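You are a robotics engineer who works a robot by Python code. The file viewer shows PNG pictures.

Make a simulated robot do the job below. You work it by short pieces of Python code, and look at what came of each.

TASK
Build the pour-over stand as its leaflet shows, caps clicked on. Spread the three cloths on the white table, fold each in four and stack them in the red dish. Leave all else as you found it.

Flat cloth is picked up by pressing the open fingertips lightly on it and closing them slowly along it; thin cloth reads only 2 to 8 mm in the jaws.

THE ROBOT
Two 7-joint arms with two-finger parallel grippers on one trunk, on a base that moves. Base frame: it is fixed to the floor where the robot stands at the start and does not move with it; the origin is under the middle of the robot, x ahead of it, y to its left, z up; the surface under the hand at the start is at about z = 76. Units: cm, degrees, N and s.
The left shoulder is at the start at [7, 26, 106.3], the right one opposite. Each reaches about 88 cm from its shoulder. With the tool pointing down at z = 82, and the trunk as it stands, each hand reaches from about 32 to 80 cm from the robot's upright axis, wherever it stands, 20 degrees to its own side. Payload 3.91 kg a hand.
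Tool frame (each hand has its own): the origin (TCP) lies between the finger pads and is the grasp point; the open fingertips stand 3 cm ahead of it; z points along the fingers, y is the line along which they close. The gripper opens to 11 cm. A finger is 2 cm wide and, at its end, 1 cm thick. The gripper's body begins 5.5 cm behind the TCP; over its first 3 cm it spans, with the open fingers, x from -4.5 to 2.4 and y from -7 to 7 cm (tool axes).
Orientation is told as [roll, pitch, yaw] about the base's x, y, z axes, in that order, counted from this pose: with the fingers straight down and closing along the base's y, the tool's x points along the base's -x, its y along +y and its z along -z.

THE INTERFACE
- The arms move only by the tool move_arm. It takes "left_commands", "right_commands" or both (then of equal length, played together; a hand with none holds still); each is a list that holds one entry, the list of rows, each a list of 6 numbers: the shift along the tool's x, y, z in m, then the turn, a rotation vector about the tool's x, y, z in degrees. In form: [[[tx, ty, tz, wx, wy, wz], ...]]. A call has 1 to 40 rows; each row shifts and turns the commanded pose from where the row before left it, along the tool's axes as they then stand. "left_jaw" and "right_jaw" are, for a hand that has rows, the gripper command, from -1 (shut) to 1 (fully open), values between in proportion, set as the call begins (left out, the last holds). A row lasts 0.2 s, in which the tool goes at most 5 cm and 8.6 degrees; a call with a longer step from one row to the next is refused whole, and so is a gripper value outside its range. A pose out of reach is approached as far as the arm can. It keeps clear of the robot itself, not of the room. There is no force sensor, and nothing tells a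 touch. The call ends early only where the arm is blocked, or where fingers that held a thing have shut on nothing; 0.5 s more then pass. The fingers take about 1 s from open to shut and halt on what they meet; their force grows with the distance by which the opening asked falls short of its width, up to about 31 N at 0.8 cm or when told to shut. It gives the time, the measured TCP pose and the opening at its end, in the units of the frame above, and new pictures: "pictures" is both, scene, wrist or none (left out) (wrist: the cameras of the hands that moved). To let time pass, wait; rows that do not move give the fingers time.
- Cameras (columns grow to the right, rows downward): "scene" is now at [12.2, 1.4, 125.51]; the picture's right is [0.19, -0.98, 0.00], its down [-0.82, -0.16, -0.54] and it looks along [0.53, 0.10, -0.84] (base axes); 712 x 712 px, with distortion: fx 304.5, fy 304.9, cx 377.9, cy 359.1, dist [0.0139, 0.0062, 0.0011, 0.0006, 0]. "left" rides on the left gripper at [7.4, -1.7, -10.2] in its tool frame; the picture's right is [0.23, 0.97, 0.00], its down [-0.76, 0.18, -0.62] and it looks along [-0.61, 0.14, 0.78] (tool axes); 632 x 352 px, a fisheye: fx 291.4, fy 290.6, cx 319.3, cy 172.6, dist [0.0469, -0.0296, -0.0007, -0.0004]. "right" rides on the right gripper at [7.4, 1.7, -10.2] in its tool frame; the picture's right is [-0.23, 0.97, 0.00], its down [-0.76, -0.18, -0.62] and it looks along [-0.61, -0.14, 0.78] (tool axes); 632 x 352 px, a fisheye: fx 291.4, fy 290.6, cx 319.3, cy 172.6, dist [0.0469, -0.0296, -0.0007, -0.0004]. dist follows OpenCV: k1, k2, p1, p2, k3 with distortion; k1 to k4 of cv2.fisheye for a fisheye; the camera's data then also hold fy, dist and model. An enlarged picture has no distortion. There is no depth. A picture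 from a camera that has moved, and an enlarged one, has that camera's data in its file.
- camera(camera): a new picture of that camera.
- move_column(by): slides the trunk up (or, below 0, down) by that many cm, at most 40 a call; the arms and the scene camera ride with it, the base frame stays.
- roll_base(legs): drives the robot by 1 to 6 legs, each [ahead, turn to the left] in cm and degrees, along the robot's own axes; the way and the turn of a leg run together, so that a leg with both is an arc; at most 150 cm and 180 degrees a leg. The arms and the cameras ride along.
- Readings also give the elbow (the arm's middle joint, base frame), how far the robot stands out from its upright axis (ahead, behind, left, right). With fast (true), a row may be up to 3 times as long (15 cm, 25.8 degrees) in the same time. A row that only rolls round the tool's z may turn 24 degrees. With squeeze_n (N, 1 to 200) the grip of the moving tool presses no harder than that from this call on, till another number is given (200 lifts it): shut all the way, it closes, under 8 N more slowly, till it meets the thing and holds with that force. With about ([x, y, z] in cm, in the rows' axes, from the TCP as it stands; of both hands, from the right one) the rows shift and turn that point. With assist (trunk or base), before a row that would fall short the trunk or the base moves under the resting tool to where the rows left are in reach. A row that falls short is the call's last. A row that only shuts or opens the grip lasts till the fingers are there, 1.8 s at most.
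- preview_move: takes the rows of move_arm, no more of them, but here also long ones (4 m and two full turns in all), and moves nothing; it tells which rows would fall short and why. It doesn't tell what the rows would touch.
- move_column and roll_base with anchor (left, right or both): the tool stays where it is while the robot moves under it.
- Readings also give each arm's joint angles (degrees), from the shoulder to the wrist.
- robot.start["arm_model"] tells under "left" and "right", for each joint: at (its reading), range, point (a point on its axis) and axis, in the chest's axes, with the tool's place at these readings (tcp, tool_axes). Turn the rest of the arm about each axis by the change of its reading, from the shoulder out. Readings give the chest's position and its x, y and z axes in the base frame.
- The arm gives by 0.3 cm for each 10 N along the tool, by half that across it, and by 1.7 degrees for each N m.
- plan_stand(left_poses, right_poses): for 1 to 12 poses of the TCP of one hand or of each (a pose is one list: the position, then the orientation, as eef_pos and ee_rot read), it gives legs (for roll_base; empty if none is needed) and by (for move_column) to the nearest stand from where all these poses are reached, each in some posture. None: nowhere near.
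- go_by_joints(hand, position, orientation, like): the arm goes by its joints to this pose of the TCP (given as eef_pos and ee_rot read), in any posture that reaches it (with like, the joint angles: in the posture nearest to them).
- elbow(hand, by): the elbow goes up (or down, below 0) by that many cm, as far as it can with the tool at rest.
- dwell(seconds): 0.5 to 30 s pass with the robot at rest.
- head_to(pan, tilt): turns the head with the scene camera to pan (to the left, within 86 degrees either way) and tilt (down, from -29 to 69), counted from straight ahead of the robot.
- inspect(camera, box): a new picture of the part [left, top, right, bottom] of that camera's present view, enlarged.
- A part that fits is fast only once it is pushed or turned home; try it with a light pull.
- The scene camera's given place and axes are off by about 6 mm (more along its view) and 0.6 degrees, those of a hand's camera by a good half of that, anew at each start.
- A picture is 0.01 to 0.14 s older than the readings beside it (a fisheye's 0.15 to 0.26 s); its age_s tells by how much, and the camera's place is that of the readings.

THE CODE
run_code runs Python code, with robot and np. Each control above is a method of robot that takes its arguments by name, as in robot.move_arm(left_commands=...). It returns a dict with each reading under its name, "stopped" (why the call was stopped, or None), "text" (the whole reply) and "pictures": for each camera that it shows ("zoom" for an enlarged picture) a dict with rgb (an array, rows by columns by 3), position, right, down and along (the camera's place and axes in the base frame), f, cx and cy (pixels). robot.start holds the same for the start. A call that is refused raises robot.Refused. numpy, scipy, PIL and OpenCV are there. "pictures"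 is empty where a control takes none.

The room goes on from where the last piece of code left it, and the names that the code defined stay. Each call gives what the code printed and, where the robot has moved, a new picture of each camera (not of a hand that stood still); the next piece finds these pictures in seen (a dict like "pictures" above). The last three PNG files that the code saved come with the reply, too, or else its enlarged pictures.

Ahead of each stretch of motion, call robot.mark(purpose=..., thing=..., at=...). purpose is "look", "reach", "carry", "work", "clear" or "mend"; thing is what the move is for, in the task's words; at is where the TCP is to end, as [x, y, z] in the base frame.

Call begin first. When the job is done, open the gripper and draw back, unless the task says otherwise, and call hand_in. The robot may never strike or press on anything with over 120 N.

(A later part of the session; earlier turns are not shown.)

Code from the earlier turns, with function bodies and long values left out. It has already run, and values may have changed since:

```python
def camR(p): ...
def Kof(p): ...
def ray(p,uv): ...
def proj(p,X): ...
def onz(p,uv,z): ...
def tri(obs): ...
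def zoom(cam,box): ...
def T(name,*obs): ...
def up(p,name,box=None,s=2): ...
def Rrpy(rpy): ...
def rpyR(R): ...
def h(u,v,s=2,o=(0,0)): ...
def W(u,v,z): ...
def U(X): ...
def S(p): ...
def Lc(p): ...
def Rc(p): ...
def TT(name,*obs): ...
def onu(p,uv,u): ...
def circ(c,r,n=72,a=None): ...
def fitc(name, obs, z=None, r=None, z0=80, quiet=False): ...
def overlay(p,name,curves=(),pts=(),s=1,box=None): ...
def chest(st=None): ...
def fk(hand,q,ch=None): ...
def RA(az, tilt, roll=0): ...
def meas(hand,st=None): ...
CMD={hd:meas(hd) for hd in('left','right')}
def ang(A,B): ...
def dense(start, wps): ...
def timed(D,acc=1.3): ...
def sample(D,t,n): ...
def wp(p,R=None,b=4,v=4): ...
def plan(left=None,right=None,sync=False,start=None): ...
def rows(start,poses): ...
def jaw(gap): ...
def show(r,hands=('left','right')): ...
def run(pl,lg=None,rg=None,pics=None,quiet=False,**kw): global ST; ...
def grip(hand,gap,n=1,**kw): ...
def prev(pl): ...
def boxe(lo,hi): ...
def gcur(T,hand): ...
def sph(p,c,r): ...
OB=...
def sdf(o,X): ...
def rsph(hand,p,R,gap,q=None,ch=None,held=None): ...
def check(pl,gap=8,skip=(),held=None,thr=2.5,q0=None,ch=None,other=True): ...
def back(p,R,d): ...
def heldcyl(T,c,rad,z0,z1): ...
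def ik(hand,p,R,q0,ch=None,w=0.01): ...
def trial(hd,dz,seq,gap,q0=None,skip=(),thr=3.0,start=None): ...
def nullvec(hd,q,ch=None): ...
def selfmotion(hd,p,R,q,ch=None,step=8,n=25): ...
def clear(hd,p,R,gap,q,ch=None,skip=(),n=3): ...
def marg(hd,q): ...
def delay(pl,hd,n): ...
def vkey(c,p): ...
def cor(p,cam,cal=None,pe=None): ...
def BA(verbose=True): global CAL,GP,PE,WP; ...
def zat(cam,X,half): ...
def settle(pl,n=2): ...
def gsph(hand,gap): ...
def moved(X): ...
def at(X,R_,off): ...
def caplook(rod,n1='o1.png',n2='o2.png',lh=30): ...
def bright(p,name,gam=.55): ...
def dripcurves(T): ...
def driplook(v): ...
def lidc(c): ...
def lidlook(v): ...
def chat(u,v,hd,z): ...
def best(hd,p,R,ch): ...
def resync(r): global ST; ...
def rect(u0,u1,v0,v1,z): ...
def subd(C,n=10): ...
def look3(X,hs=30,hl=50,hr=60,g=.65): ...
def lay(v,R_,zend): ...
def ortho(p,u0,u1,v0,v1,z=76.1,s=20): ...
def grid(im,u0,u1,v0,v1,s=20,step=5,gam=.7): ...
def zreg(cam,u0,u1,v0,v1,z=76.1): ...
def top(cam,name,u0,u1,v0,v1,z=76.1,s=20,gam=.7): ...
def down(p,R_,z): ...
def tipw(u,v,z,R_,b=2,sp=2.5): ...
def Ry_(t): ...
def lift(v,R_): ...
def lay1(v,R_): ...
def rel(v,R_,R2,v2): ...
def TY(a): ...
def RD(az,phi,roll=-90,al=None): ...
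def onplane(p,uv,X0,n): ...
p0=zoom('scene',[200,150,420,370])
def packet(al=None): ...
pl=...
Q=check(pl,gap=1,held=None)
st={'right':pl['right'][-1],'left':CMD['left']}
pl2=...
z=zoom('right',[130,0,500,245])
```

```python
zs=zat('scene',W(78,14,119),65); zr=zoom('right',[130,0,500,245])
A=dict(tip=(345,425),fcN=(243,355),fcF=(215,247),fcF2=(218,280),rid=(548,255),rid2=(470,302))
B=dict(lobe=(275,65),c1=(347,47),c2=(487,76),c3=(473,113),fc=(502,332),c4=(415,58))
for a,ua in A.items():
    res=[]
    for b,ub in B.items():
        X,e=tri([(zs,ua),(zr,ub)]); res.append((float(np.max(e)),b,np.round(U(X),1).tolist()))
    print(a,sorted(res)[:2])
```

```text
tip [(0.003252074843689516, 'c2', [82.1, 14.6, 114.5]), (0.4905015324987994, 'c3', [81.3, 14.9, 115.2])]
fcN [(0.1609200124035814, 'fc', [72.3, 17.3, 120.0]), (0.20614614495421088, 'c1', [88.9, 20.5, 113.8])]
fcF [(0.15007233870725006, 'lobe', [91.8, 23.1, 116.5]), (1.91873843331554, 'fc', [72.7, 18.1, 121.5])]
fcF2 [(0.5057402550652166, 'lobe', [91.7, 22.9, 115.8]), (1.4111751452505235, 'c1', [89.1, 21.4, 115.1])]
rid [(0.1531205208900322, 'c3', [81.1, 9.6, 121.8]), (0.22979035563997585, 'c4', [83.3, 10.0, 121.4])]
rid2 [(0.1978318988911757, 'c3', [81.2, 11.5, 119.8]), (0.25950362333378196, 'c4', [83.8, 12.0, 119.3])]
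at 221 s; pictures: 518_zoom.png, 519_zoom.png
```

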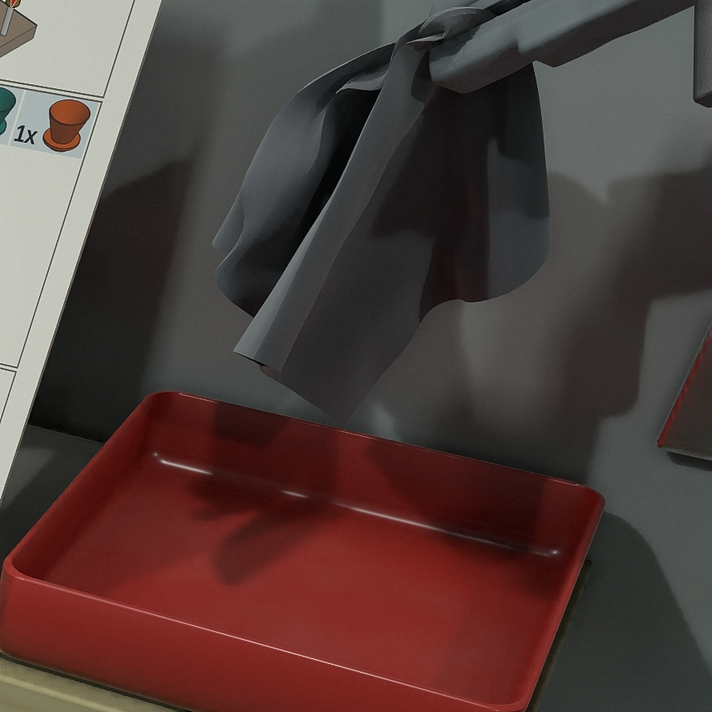

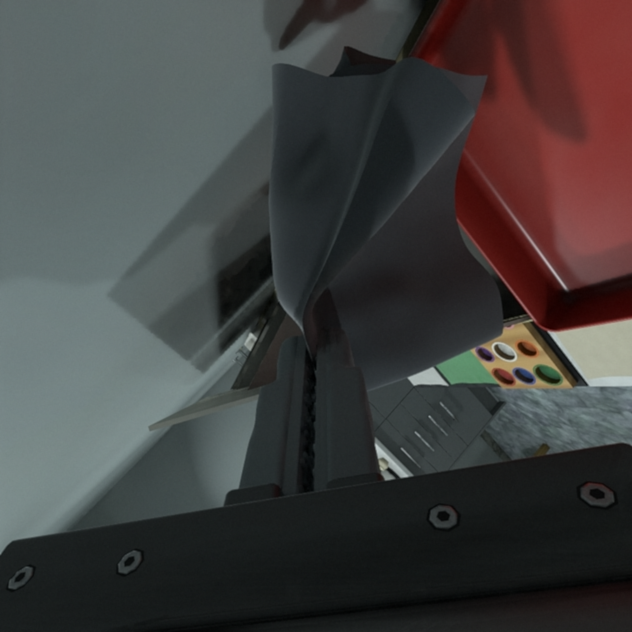

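```python
Pt,Rt=meas('right'); tip=Pt+3*Rt[:,2]
def atdist(p,uv,X0,L):
    o=np.array(p['position'],float); d=ray(p,uv); d=d/np.linalg.norm(d); b=np.dot(d,X0-o); c=np.dot(X0-o,X0-o)-L*L
    s=np.sqrt(max(b*b-c,0)); return U(o+d*(b-s)),U(o+d*(b+s))
print('tip',U(tip),'near tip dist',np.linalg.norm(W(82.1,14.6,114.5)-tip))
print('c1',atdist(zr,B['c1'],tip,14.3)[1]); print('lobe',atdist(zr,B['lobe'],tip,10.5)[1]); print('c4',atdist(zr,B['c4'],tip,10)[1])
print('fcF',atdist(zs,A['fcF'],tip,10.5)); print('fcF2',atdist(zs,A['fcF2'],tip,11))
```

```text
tip [ 78.75  14.32 128.53] near tip dist 14.423989506650777
c1 [ 87.37  16.69 117.36]
lobe [ 87.36  14.02 122.53]
c4 [ 83.66  11.34 120.34]
fcF (array([ 70.48,  18.79, 123.84]), array([ 80.41,  20.84, 120.46]))
fcF2 (array([ 70.13,  18.38, 123.03]), array([ 80.16,  20.39, 119.46]))
at 221 s; pictures: none, as the robot has not moved
```

```python
pl=plan(right=[tipw(80.3,17.7,125.3,RD(38,50),.8,1.5),tipw(78.3,15.9,123,RD(39,48),1,1.5),tipw(75.8,13.6,118.3,RD(40,43),1,1.5)])
check(pl,gap=1); t=prev(pl); print(t)
if t.startswith('every'):
    r=run(settle(pl,1))
    z=zat('scene',W(77,14,114),55); bright(z,'z0.png',.6)
    z=zoom('right',[130,0,560,245]); bright(z,'z1.png',.5)
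```

```text
right 10 rows; q end [106.  44. -90.  74. -53.  20.  21.] ikerr 0.01 elb [ 55.45 -25.98 131.34] j5 [ 68.95  -7.79 137.27]
  arms apart (52.9, 2, 'j5', 'upper')
  close: 
every row is in reach
t 223.8 stopped: None
right uvz [ 75.31  11.4  120.3 ] err [-0.06  0.06  0.08] 0.3deg gap 0.24 q [106.8, 43.9, -91.4, 74.5, -52.6, 21.2, 21.4] elb [ 55.34 -26.02 131.6 ]
at 224 s; pictures: scene, right, z0.png, z1.png
```

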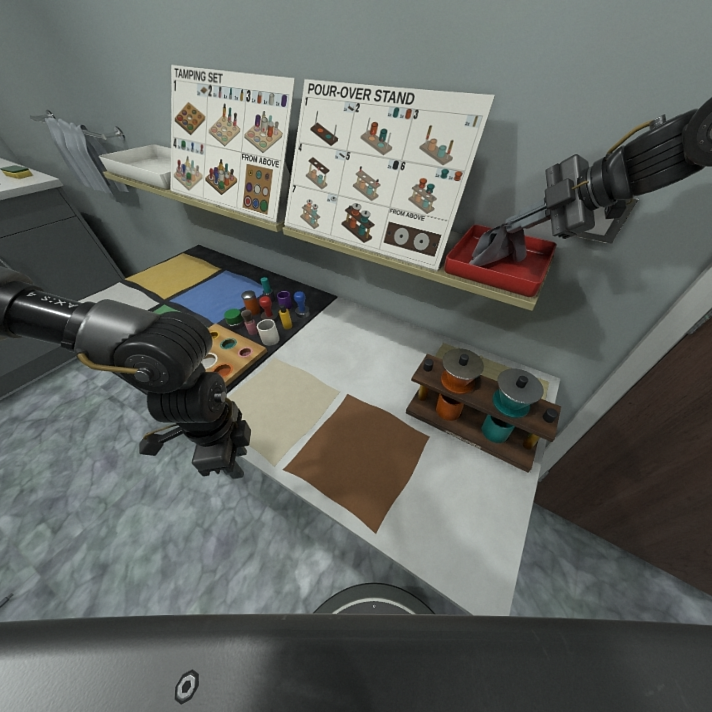

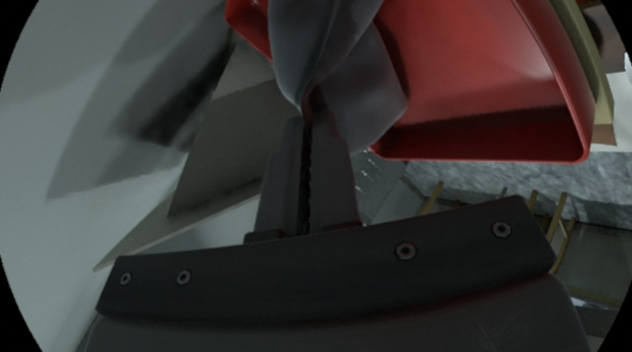

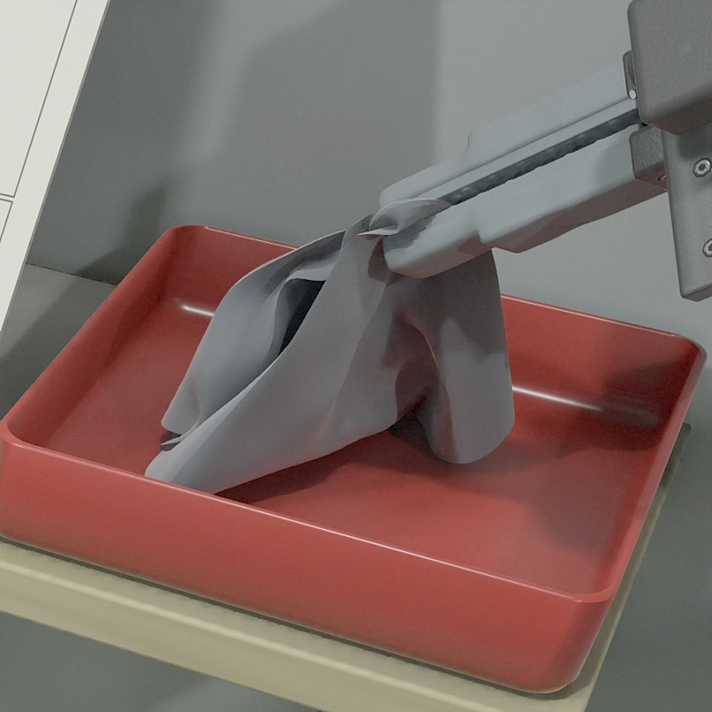

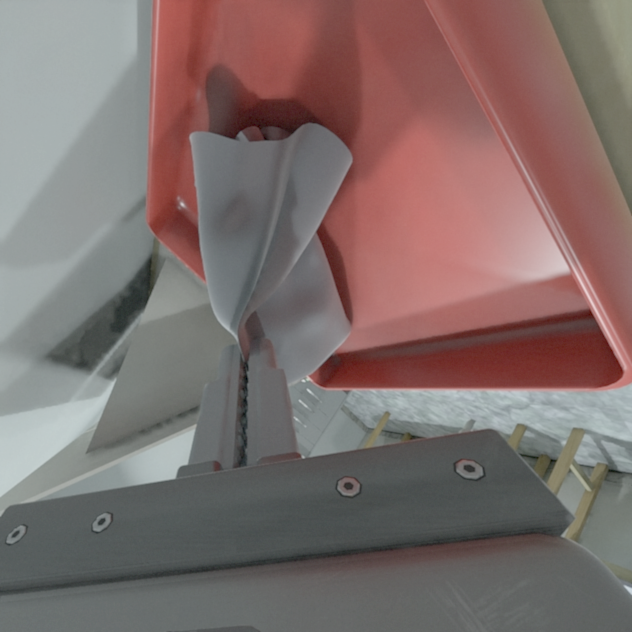

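```python
pl=plan(right=[tipw(76,13.6,125,RD(39,42),3,3),tipw(73,12.5,132,RD(39,35),4,3.5),tipw(57,11,131.5,RD(45,15),6,4.2),tipw(43,13,119,RD(55,0),6,4.2),tipw(38,17,105,RD(65,0,al=-27),3,3.5)])
check(pl,gap=1); t=prev(pl); print(t)
for hd in(0,10,20,30):
    ch=chat(0,0,hd,123.3)
    o=[]
    for X,R in(((43,5,93),RD(45,0)),((32,-10,77.5),RD(45,10)),((30,-16,77),RD(45,20)),((36,-12.3,76.3),RA(90,55,90)),((36,-12.3,76.3),RA(90,55,-90))):
        o.append(best('right',W(*X)-3*R[:,2],R,ch))
    o2=[best('left',W(40,v,79),RA(-90,t_),ch) for v,t_ in((-4,0),(-4,25),(5,0))]
    o3=[]
    for X,R in(((75,13.5,112),RA(0,45,-90)),((75,13.5,112),RA(0,45,90)),((77,11,112),RA(90,45,-90)),((80,13.5,119),RA(0,50,-90)),((77,16,119),RA(90,50,-90))):
        o3.append(best('right',W(*X)-3*R[:,2],R,ch))
    print(hd,o,o2,o3)
```

```text
right 19 rows; q end [101.  24. -89. 112. -68.  27.  61.] ikerr 0.00 elb [ 55.72 -12.47 130.27] j5 [ 47.28   9.33 131.54]
  arms apart (24.3, 18, 'j5', 'back')
  close: 
every row is in reach
0 [29, 26, 21, 36, 36] [14, 33, 22] ['X1.0', 'X9.7', 'X4.1', 'X3.1', 'X5.6']
10 [34, 19, 15, 30, 29] [5, 23, 16] [10, 10, 15, 1, 'X1.2']
20 [28, 12, 11, 25, 25] ['X2.7', 13, 7] [18, 19, 36, 19, 32]
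30 [18, 8, 9, 23, 23] ['X6.8', 1, 'X1.3'] [13, 13, 35, 15, 37]
at 224 s; pictures: scene
```

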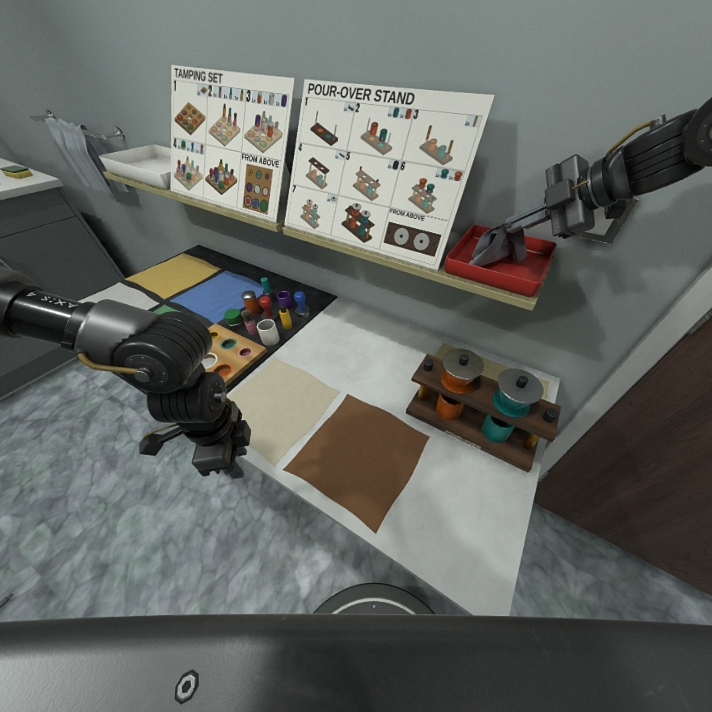

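```python
pl=plan(right=[tipw(76,13.6,125,RD(39,42),3,3),tipw(73,12.5,132,RD(39,35),4,3.5),tipw(57,11,131.5,RD(45,15),6,4.2),tipw(43,12,119,RD(52,0),6,4.2),tipw(39,13,103,RD(56,0,al=-27),3,3.5)])
check(pl,gap=1); t=prev(pl); print(t)
if t.startswith('every'):
    robot.mark(purpose='mend',thing='grey cloth',at=list(map(float,W(41,5,105))))
    run(pl,quiet=True)
    r=robot.roll_base(legs=[[0,-11]]); resync(r)
    Pt,Rt=meas('right'); print(U(Pt+3*Rt[:,2]))
    z=zat('scene',Pt+[0,0,-10],70); bright(z,'z0.png',.55)
    z=zoom('right',[150,0,480,245]); bright(z,'z1.png',.5)
```

```text
right 19 rows; q end [ 99.  32. -88. 121. -66.  20.  70.] ikerr 0.01 elb [ 56.6  -17.76 128.31] j5 [ 47.91   3.94 129.5 ]
  arms apart (28.5, 18, 'wrist', 'finger')
  close: 
every row is in reach
stopped None chest [  0.02   0.07 123.2 ] heading 18.8
t 229.9 stopped: None
left uvz [27.51 36.91 89.92] err [0. 0. 0.] 0.0deg gap 3.39 q [101.1, 36.8, -125.0, 132.4, -62.6, -11.5, 100.0] elb [ 21.43  56.63 127.6 ]
right uvz [ 41.61   4.54 105.67] err [0. 0. 0.] 0.0deg gap 0.24 q [105.8, 31.5, -99.1, 121.9, -56.5, 21.7, 71.0] elb [ 51.47 -28.06 132.  ]
[ 40.64   5.49 102.99]
at 230 s; pictures: scene, right, left, z0.png, z1.png
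```

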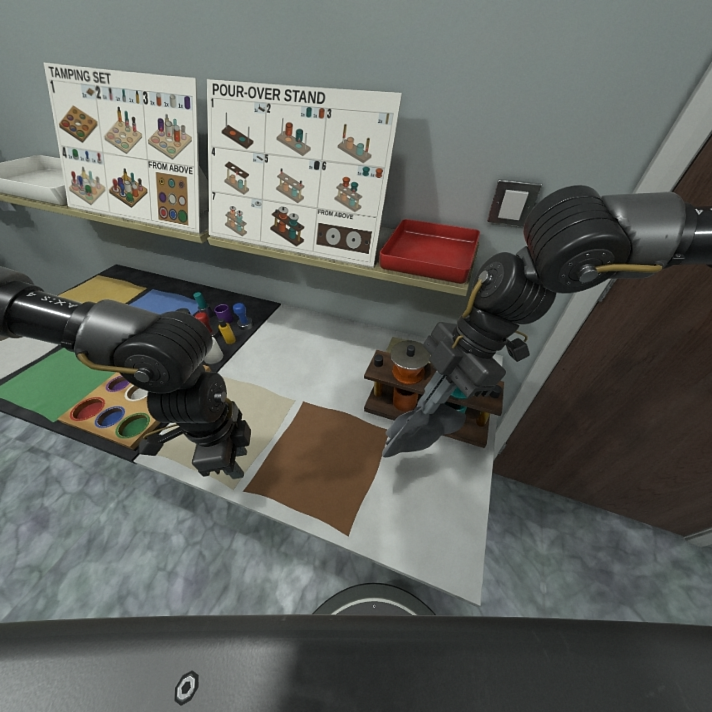

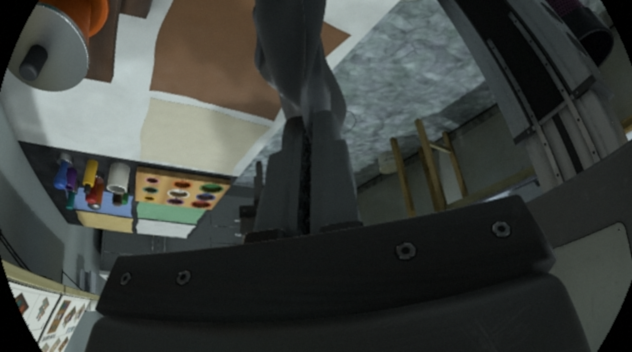

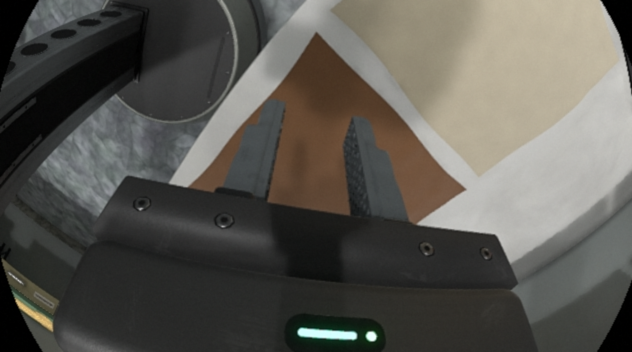

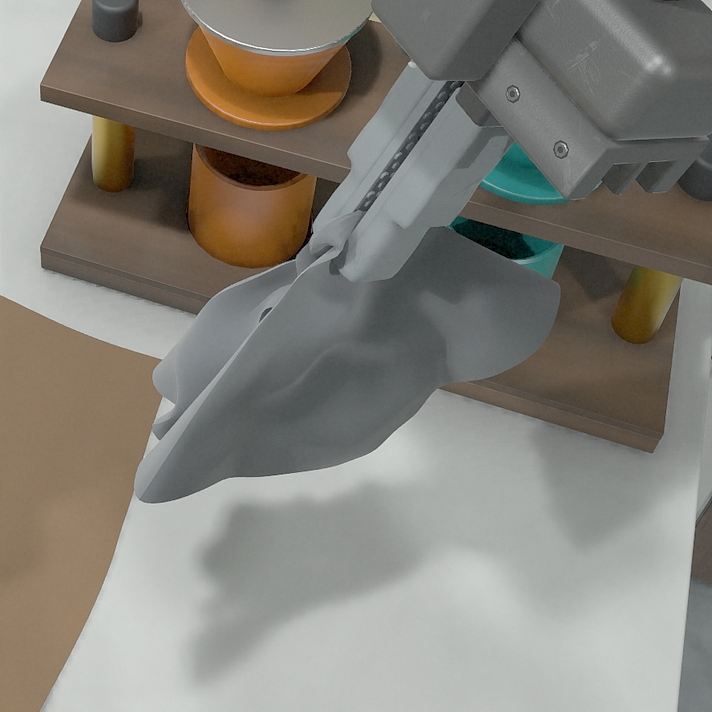

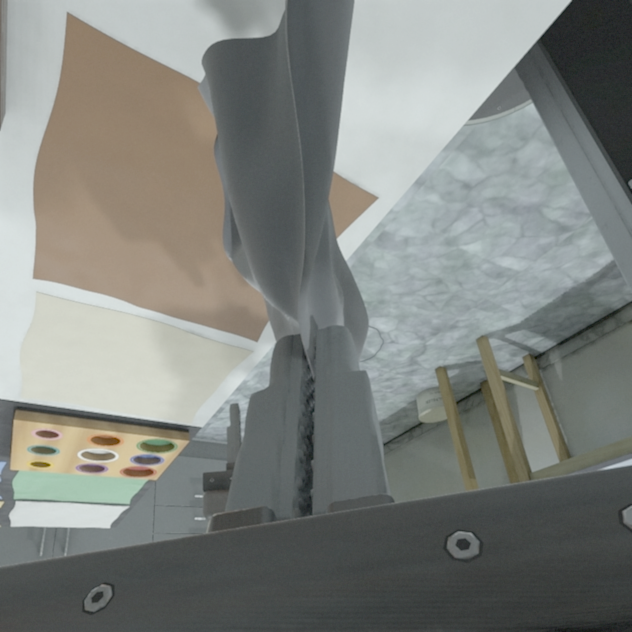

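```python
AL=-25
pl=plan(right=[tipw(43,7.5,93.5,RD(45,0),2,3),tipw(39.5,4,90,RD(45,0),2,2.2),tipw(33.3,-2.5,80.5,RD(45,6),2,2.2),tipw(29.8,-6.3,77.4,RD(45,14),1,1.8)])
check(pl,gap=1); t=prev(pl); print(t)
```

```text
right 17 rows; q end [  63.   49. -115.  135.  -32.  -35.   28.] ikerr 0.00 elb [ 45.66 -40.34 109.91] j5 [ 38.1  -19.94 101.28]
  arms apart (27.9, 3, 'back', 'finger')
  close: r finger-table 1.0@16
every row is in reach
at 230 s; pictures: scene
```

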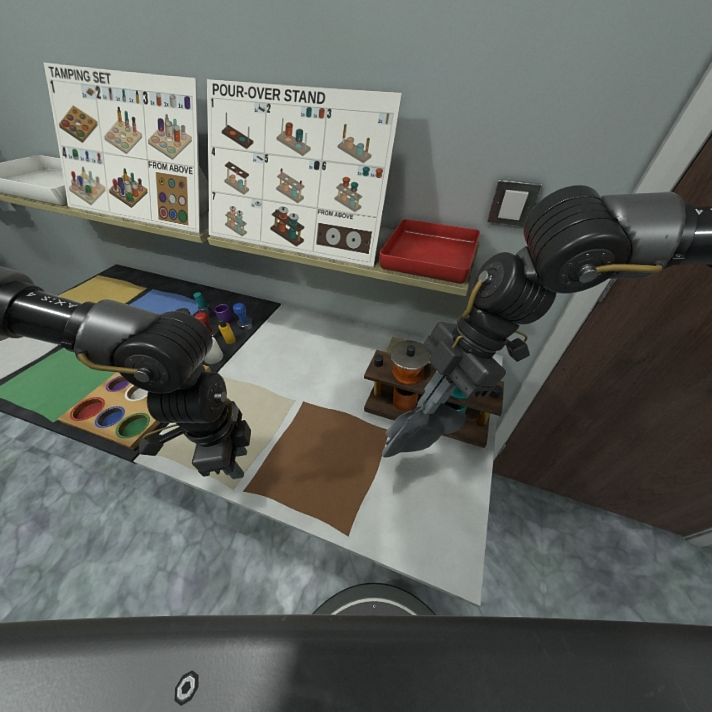

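```python
robot.mark(purpose='work',thing='grey cloth',at=list(map(float,pl['right'][-1][0])))
r=run(settle(pl,1))
top('scene','t0.png',23,48,-14,12,s=32)
z=zat('scene',W(35,-1,77),45); bright(z,'z0.png',.55)
z=zoom('right',[60,0,460,245]); bright(z,'z1.png',.5)
```

```text
t 234.3 stopped: None
right uvz [30.22 -7.71 80.06] err [-0.01 -0.05  0.02] 0.3deg gap 0.24 q [62.5, 49.6, -114.5, 135.6, -32.9, -34.9, 28.6] elb [ 45.6  -40.47 109.7 ]
at 234 s; pictures: scene, right, t0.png, z0.png, z1.png
```

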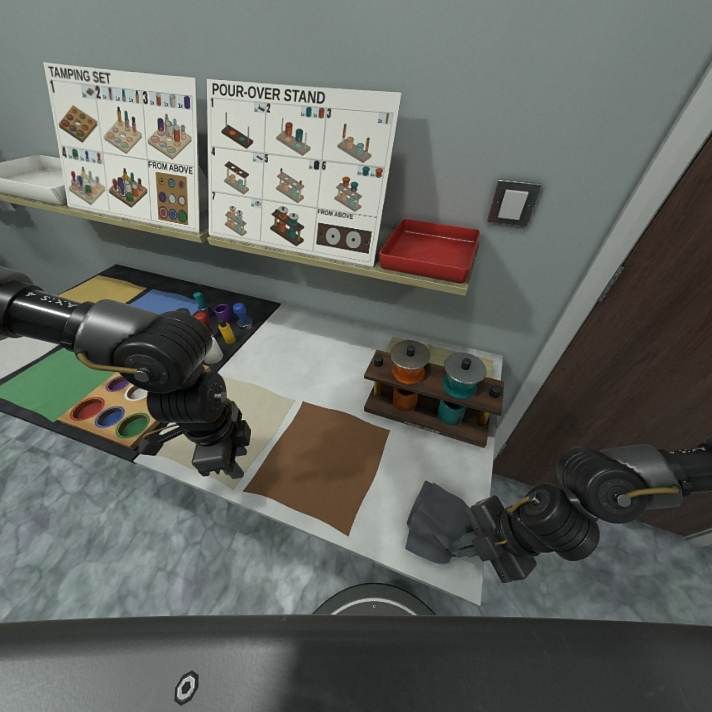

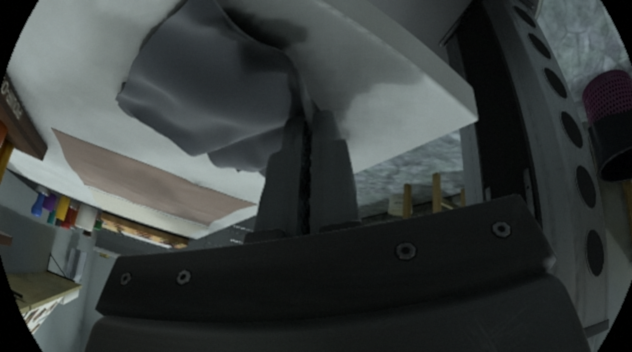

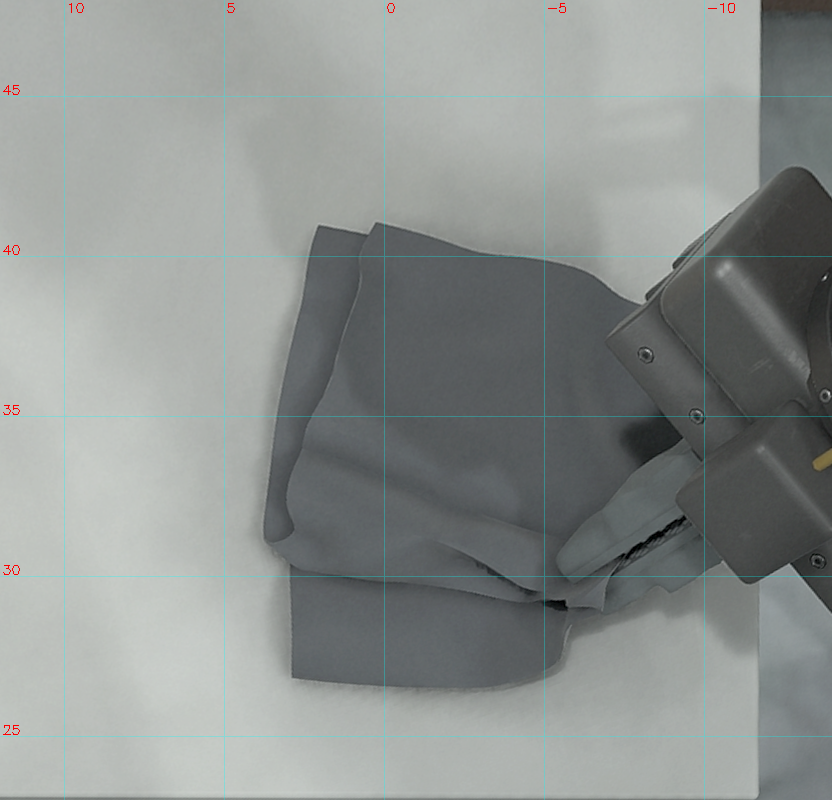

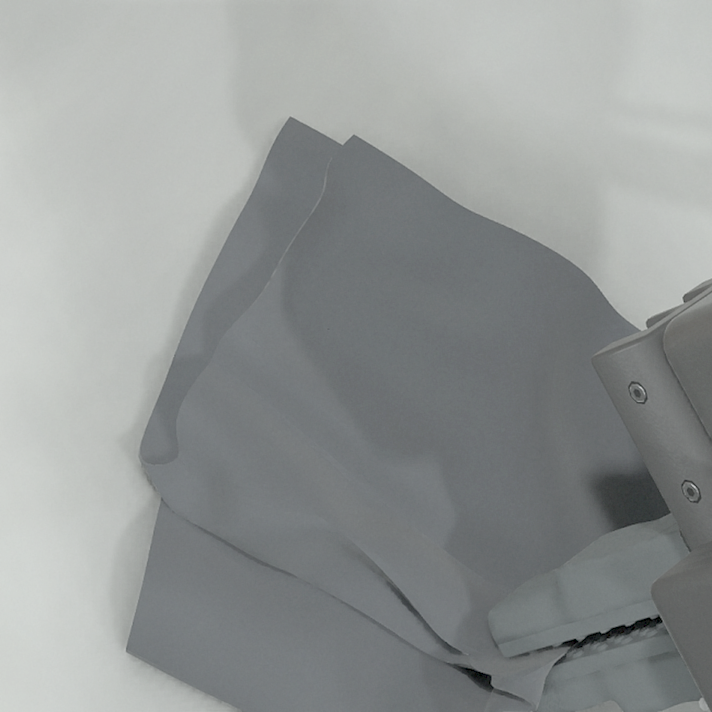

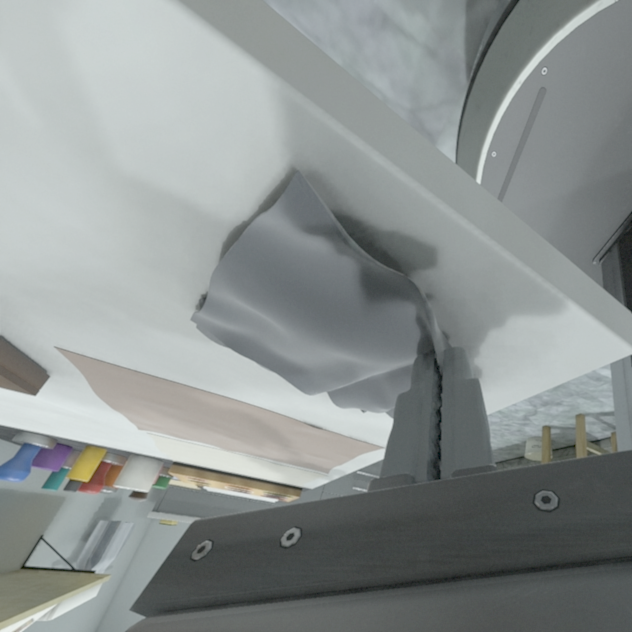

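```python
zs=zat('scene',W(35,-1,77),45); zr=zoom('right',[160,0,360,200]); bright(zr,'z1.png',.45)
zr2=zoom('right',[90,0,330,200]); bright(zr2,'z2.png',.45)
```

```text
at 234 s; pictures: z1.png, z2.png
```

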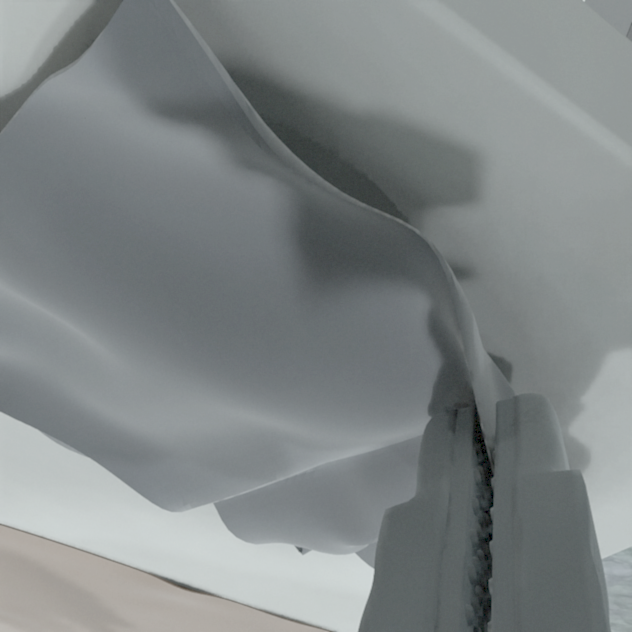

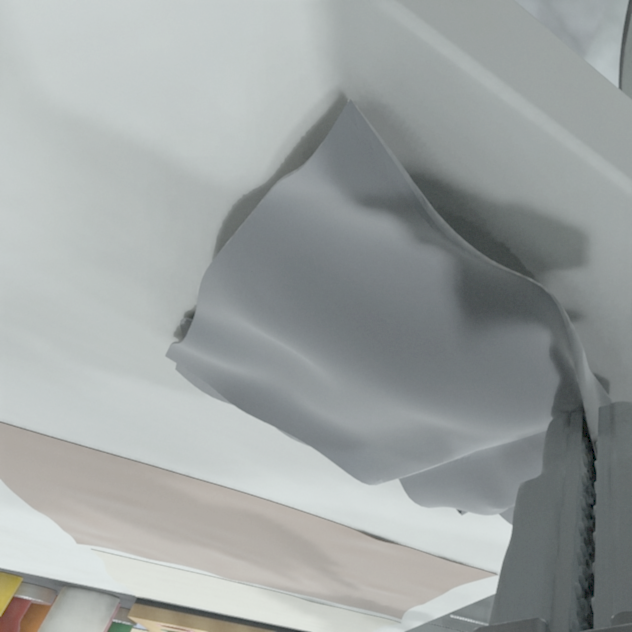

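```python
TT('top corner',(zs,(353,135)),(zr2,(166,354)))
TT('2nd corner',(zs,(290,118)),(zr2,(176,370)))
TT('fold loop',(zs,(178,458)),(zr2,(445,514)))
print('ridge end',[np.round(U(onz(zr2,(348,98),z_)),1) for z_ in(76.2,76.6)])
print('bottom corner',np.round(U(onz(zr2,(178,335),76.2)),1),'bottom fold corner',np.round(U(onz(zs,(127,651),76.2)),1))
print('table edge',np.round(U(onz(zr2,(400,15),75.97)),2),np.round(U(onz(zr2,(625,190),75.97)),2), 'under',U(onplane(zr2,(560,25),W(30,-11.8,75),W(0,1,0))))
```

```text
top corner [41.34  1.17 76.45] [0.16 0.16]
2nd corner [41.42  2.92 76.02] [0.17 0.17]
fold loop [31.51  3.76 77.43] [0.11 0.11]
ridge end [array([ 37.8, -10.1,  76.2]), array([ 37.7, -10.4,  76.6])]
bottom corner [41.2  0.3 76.2] bottom fold corner [27.2  3.8 76.2]
table edge [ 37.38 -11.7   75.97] [ 33.16 -11.63  75.97] under [ 35.22 -11.8   73.32]
at 234 s; pictures: none, as the robot has not moved
```

```python
pt=top('scene','t0.png',23,48,-14,12,s=32)
bright(zs,'z0.png',.55)
print(proj(zs,W(40.9,.3,76.1)),proj(zs,W(26.8,2.9,76.1)))
```

```text
[381.19 159.42] [158.59 684.46]
at 234 s; pictures: t0.png, z0.png
```

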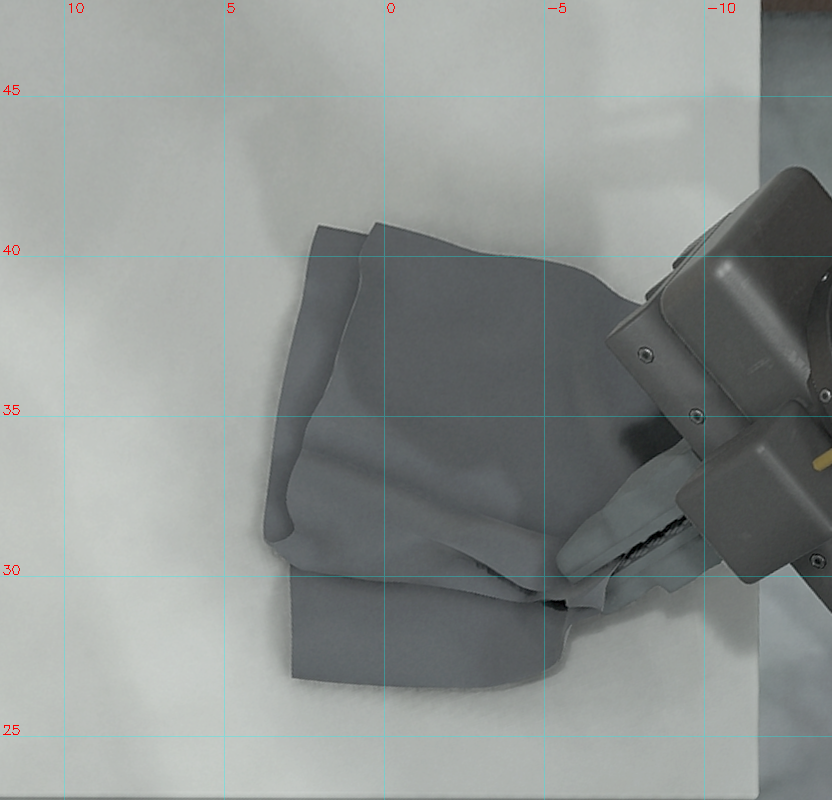

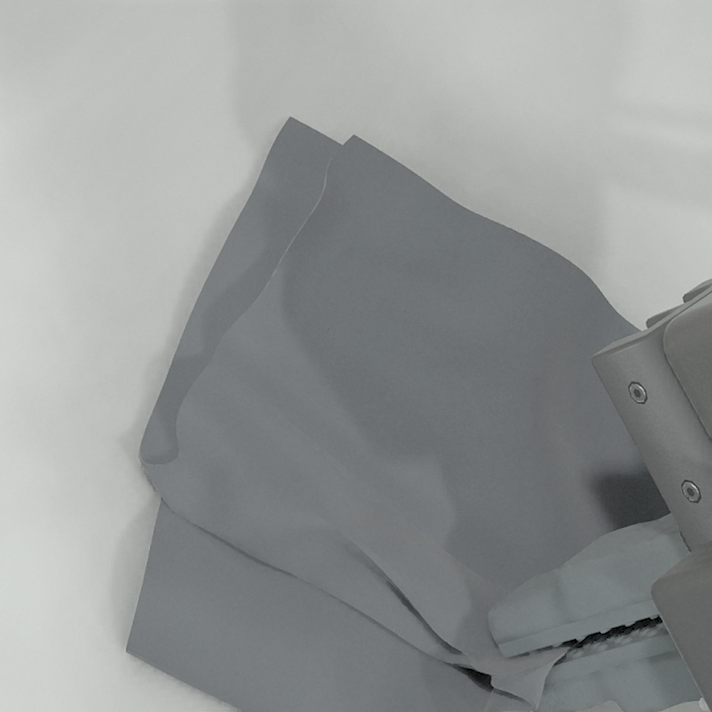

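```python
def Z(cam,box): return cor(zoom(cam,box),cam)
def ZA(cam,X,half): return cor(zat(cam,X,half),cam)
zs_=cor(zs,'scene'); zr_=cor(zr2,'right'); p0_=cor(p0,'scene')
TT('top corner',(zs_,(353,135)),(zr_,(166,354)))
TT('2nd corner',(zs_,(290,118)),(zr_,(176,370)))
TT('fold loop',(zs_,(178,458)),(zr_,(445,514)))
print('ridge end',[np.round(U(onz(zr_,(348,98),z_)),1) for z_ in(76.2,76.6)])
print('bottom corner',np.round(U(onz(zr_,(178,335),76.2)),1),'bottom fold corner',np.round(U(onz(zs_,(127,651),76.2)),1))
print('table edge',np.round(U(onz(zr_,(400,15),75.97)),2),np.round(U(onz(zr_,(625,190),75.97)),2), 'under',U(onplane(zr_,(560,25),W(30,-11.8,75),W(0,1,0))))
for nm,uv,z in [('rimNL',(200,360),113.2),('rimNR',(503,365),113.2),('rimFR',(517,236),113.2),('rimFL',(258,233),113.2),('flFL',(277,277),110.2),('flFR',(506,278),110.2),('botNL',(213,408),109.7),('botNR',(503,411),109.7),('leaf',(193,408),109.7),('shelfFR',(524,272),109.7),('shelfNR',(514,424),109.7),('shelfback',(210,270),109.7)]:
    print(nm,np.round(U(onz(p0_,uv,z)),1),end='; ')
zd=ZA('scene',W(77,13.5,112),60); overlay(zd,'z0.png',curves=[subd(rect(67.3,86,3.8,22.6,113.2))])
```

```text
top corner [40.79  0.28 76.59] [0.03 0.03]
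2nd corner [40.89  2.03 76.13] [0.02 0.02]
fold loop [31.24  2.84 77.43] [0.2 0.2]
ridge end [array([ 37.3, -10.2,  76.2]), array([ 37.2, -10.5,  76.6])]
bottom corner [40.6 -0.4 76.2] bottom fold corner [26.8  2.8 76.2]
table edge [ 36.9  -11.74  75.97] [ 32.84 -11.64  75.97] under [ 34.8  -11.8   73.36]
rimNL [ 67.6  22.4 113.2]; rimNR [ 67.3   4.  113.2]; rimFR [ 85.6   3.9 113.2]; rimFL [ 85.7  22.9 113.2]; flFL [ 85.   22.  110.2]; flFR [ 85.2   4.9 110.2]; botNL [ 67.9  22.6 109.7]; botNR [ 67.8   4.2 109.7]; leaf [ 67.8  23.9 109.7]; shelfFR [ 87.3   3.6 109.7]; shelfNR [ 66.3   3.4 109.7]; shelfback [ 87.2  27.7 109.7];
at 234 s; pictures: z0.png
```

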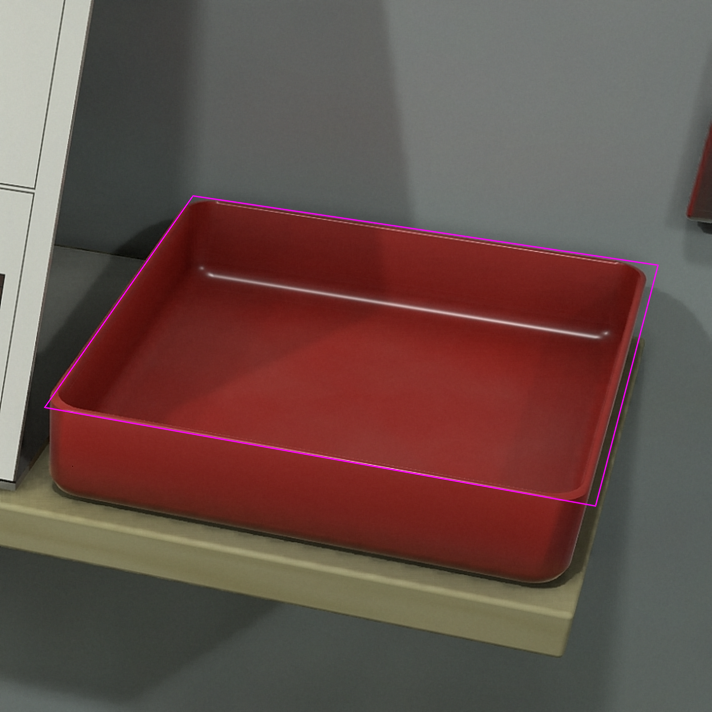

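```python
OB['table']=('box',(23.2,-11.75,73.3),(86.6,140,75.95))
OB.update({'dN':('box',(67.2,3.9,109.7),(68.0,22.7,113.3)),'dR':('box',(67.2,3.9,109.7),(86,4.7,113.3)),'dL':('box',(67.2,21.9,109.7),(86,22.7,113.3)),'dF':('box',(85.1,3.9,109.7),(86,22.7,113.3)),'dB':('box',(67.2,3.9,109.7),(86,22.7,110.2)),'wall':('box',(87.2,-100,0),(120,200,250))})
pl=plan(right=[tipw(30.3,-10.5,77.5,RD(48,32),2,1.6),tipw(31,-14.6,76.9,RD(50,55),1,1.4)])
check(pl,gap=1); t=prev(pl); print(t)
if t.startswith('every'):
    robot.mark(purpose='carry',thing='grey cloth',at=list(map(float,pl['right'][-1][0])))
    r=run(settle(pl,1))
    top('scene','t0.png',23,48,-22,4,s=32)
    z=Z('right',[60,0,460,245]); bright(z,'z1.png',.5)
```

```text
right 16 rows; q end [  27.   73. -112.  123.   26.    2.  -47.] ikerr 0.01 elb [ 31.33 -54.09 110.15] j5 [ 26.34 -39.46  92.57]
  arms apart (39.8, 0, 'back', 'body')
  close: r finger-table 0.7@6
every row is in reach
t 238.1 stopped: None
right uvz [ 30.6  -17.17  78.44] err [ 0.06 -0.05 -0.02] 0.2deg gap 0.24 q [25.4, 73.0, -110.2, 123.1, 25.6, 2.3, -47.3] elb [ 31.12 -54.2  110.2 ]
at 238 s; pictures: scene, right, t0.png, z1.png
```

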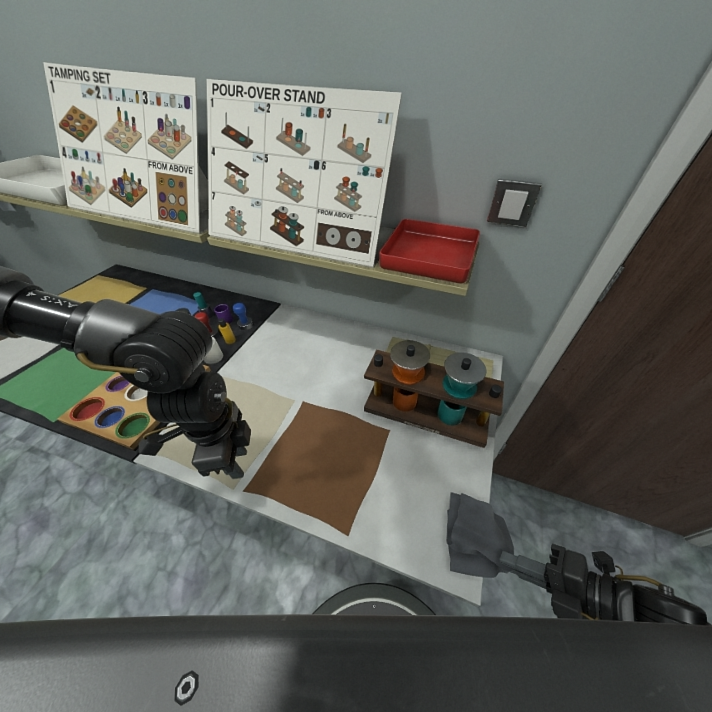

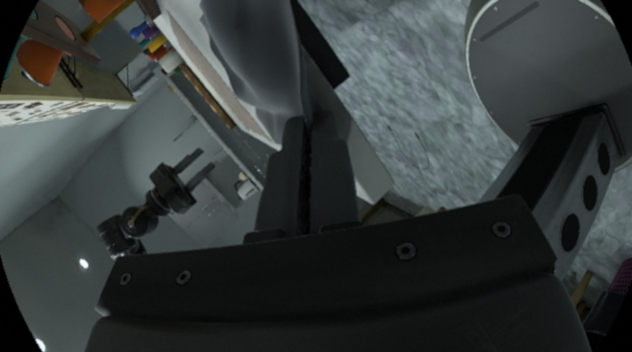

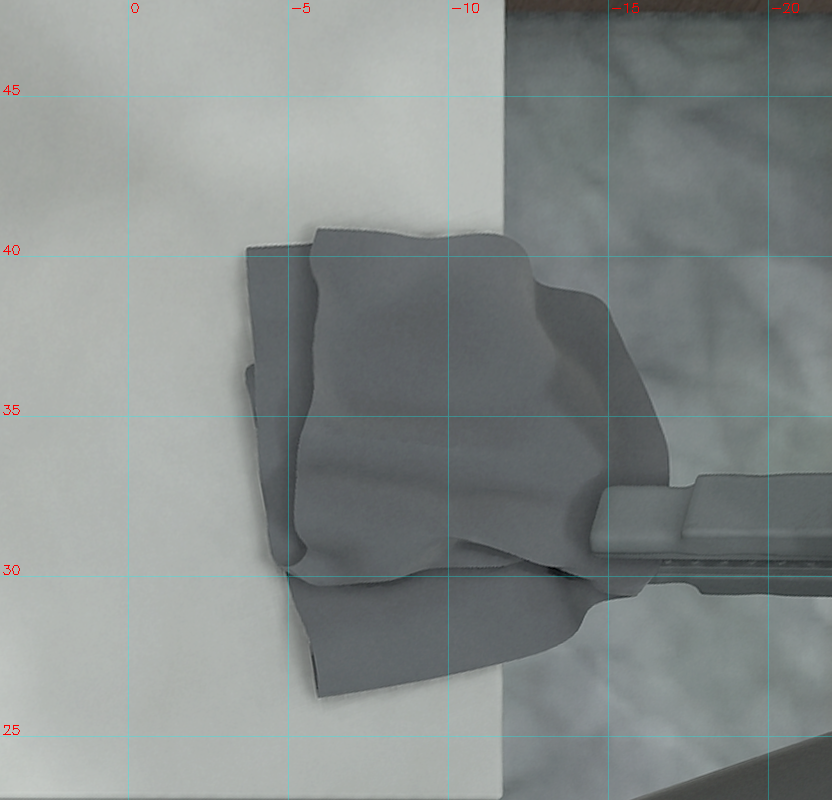

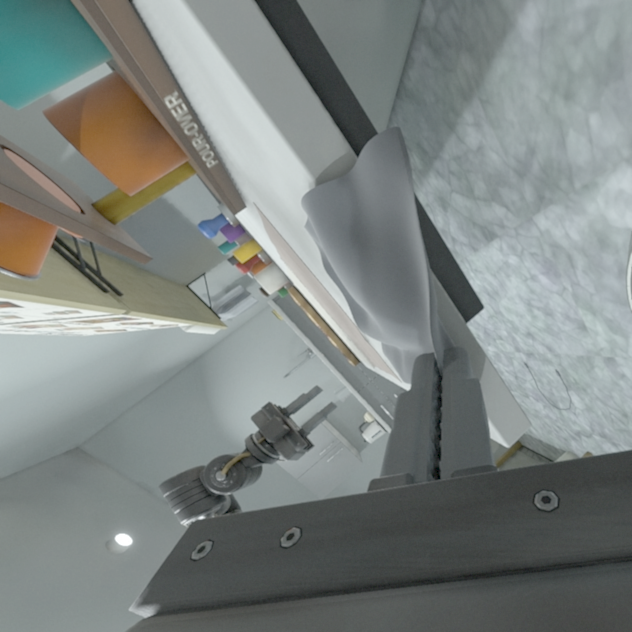

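```python
Rs=RA(80,65,-90)
pl1=plan(right=[tipw(31,-14.8,76.6,Rs,1,2)])
st={'right':pl1['right'][-1],'left':CMD['left']}
pl=plan(right=[tipw(31.3,-14.8,76.3,Rs,.3,.5),tipw(34.0,-14.0,76.1,Rs,.8,1.3),tipw(34.3,-12.35,76.4,Rs,1,1)],start=st)
Q=check(pl1,gap=1); check(pl,gap=6.5,q0=Q['right']); check({'right':pl['right'][-1:]},gap=.4,q0=Q['right']); t=prev(pl1); print(t)
if t.startswith('every'):
    robot.mark(purpose='reach',thing='grey cloth',at=list(map(float,pl['right'][-1][0])))
    run(pl1,quiet=True)
    r=run(settle(pl,1),rg=6.5)
    top('scene','t0.png',23,48,-22,4,s=32)
    z=Z('right',[130,0,500,245]); bright(z,'z1.png',.5)
```

```text
right 6 rows; q end [  23.   71. -111.  118.   31.   12.  -63.] ikerr 0.01 elb [ 30.89 -53.82 108.94] j5 [ 25.75 -40.52  90.38]
  arms apart (49.6, 0, 'back', 'finger')
  close: 
right 5 rows; q end [  28.   69. -109.  116.   27.    9.  -59.] ikerr 0.01 elb [ 32.4  -52.6  108.11] j5 [ 29.09 -38.29  89.89]
  arms apart (46.1, 4, 'back', 'finger')
  close: r finger-table 2.0@4
right 1 rows; q end [  27.   69. -109.  116.   27.    9.  -59.] ikerr 0.00 elb [ 32.4  -52.6  108.11] j5 [ 29.1  -38.28  89.88]
  arms apart (48.3, 0, 'back', 'finger')
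  close: r finger-table 0.8@0
every row is in reach
t 241.0 stopped: None
right uvz [ 33.84 -15.07  77.68] err [ 0.01 -0.04  0.01] 0.1deg gap 6.48 q [28.1, 68.7, -109.5, 116.2, 27.1, 9.0, -58.9] elb [ 32.49 -52.52 108.2 ]
at 241 s; pictures: scene, right, t0.png, z1.png
```

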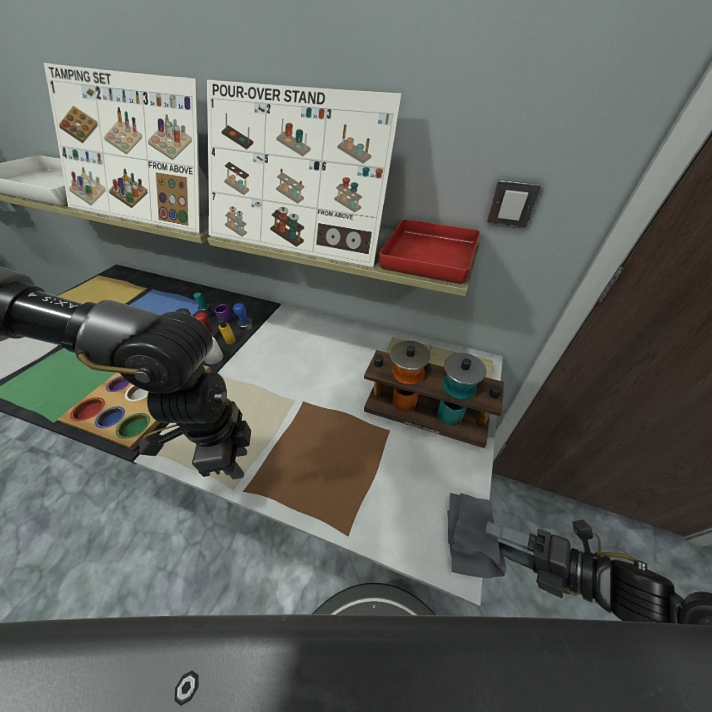

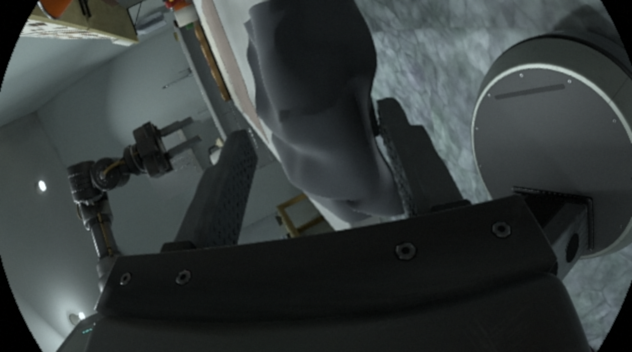

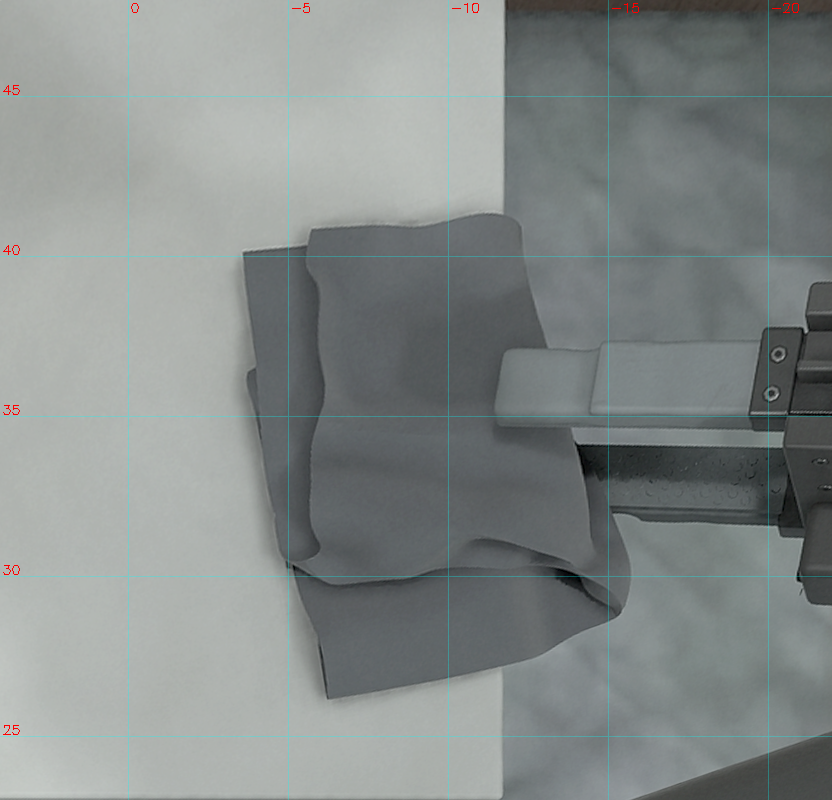

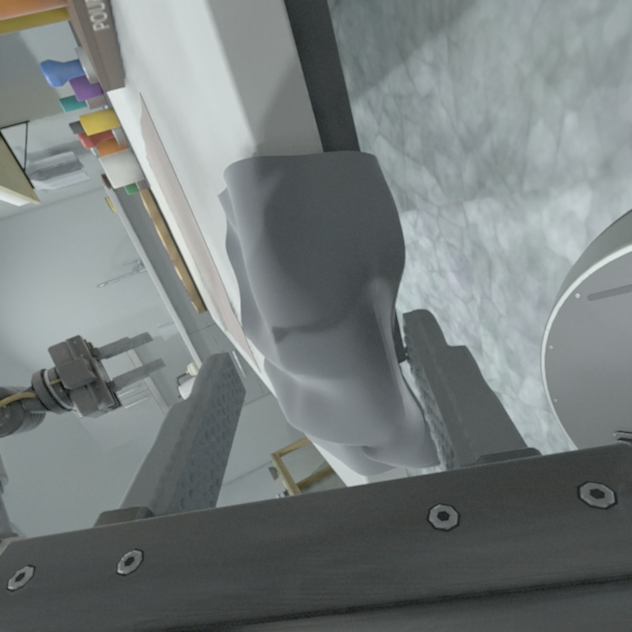

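```python
z=Z('right',[330,70,440,200]); bright(z,'z1.png',.45)
def lowtip(u,v,z,R,gap,b=.5,sp=1):
    y=R[:,1]*(1 if R[2,1]<0 else -1)
    return wp(W(u,v,z)-y*gap/2-3*R[:,2],R,b,sp)
Pt,Rt=meas('right'); y=Rt[:,1]*(1 if Rt[2,1]<0 else -1); print('lower tip',U(Pt+3*Rt[:,2]+y*3.24))
for tl in(90,95):
    pl=plan(right=[lowtip(34.0,-14.35,74.3,RA(80,78,-90),6.5,.5,1.5),lowtip(33.9,-14.8,75.15,RA(80,tl,-90),6.5,.3,1.5),lowtip(34.3,-12.3,75.4,RA(80,tl,-90),6.5,.5,.8)])
    check(pl,gap=6.5); print(prev(pl))
```

```text
lower tip [ 34.07 -13.75  73.47]
right 13 rows; q end [  17.   60. -105.   99.   49.   38.  -50.] ikerr 0.01 elb [ 30.32 -50.36 102.68] j5 [ 26.39 -39.43  82.35]
  arms apart (46.3, 0, 'back', 'finger')
  close: r finger-table 0.5@12
every row is in reach
right 15 rows; q end [  14.   57. -103.   93.   54.   44.  -46.] ikerr 0.01 elb [ 29.32 -49.49 100.86] j5 [ 25.71 -39.31  80.1 ]
  arms apart (46.3, 0, 'back', 'finger')
  close: r finger-table 0.4@14
every row is in reach
at 241 s; pictures: scene, z1.png
```

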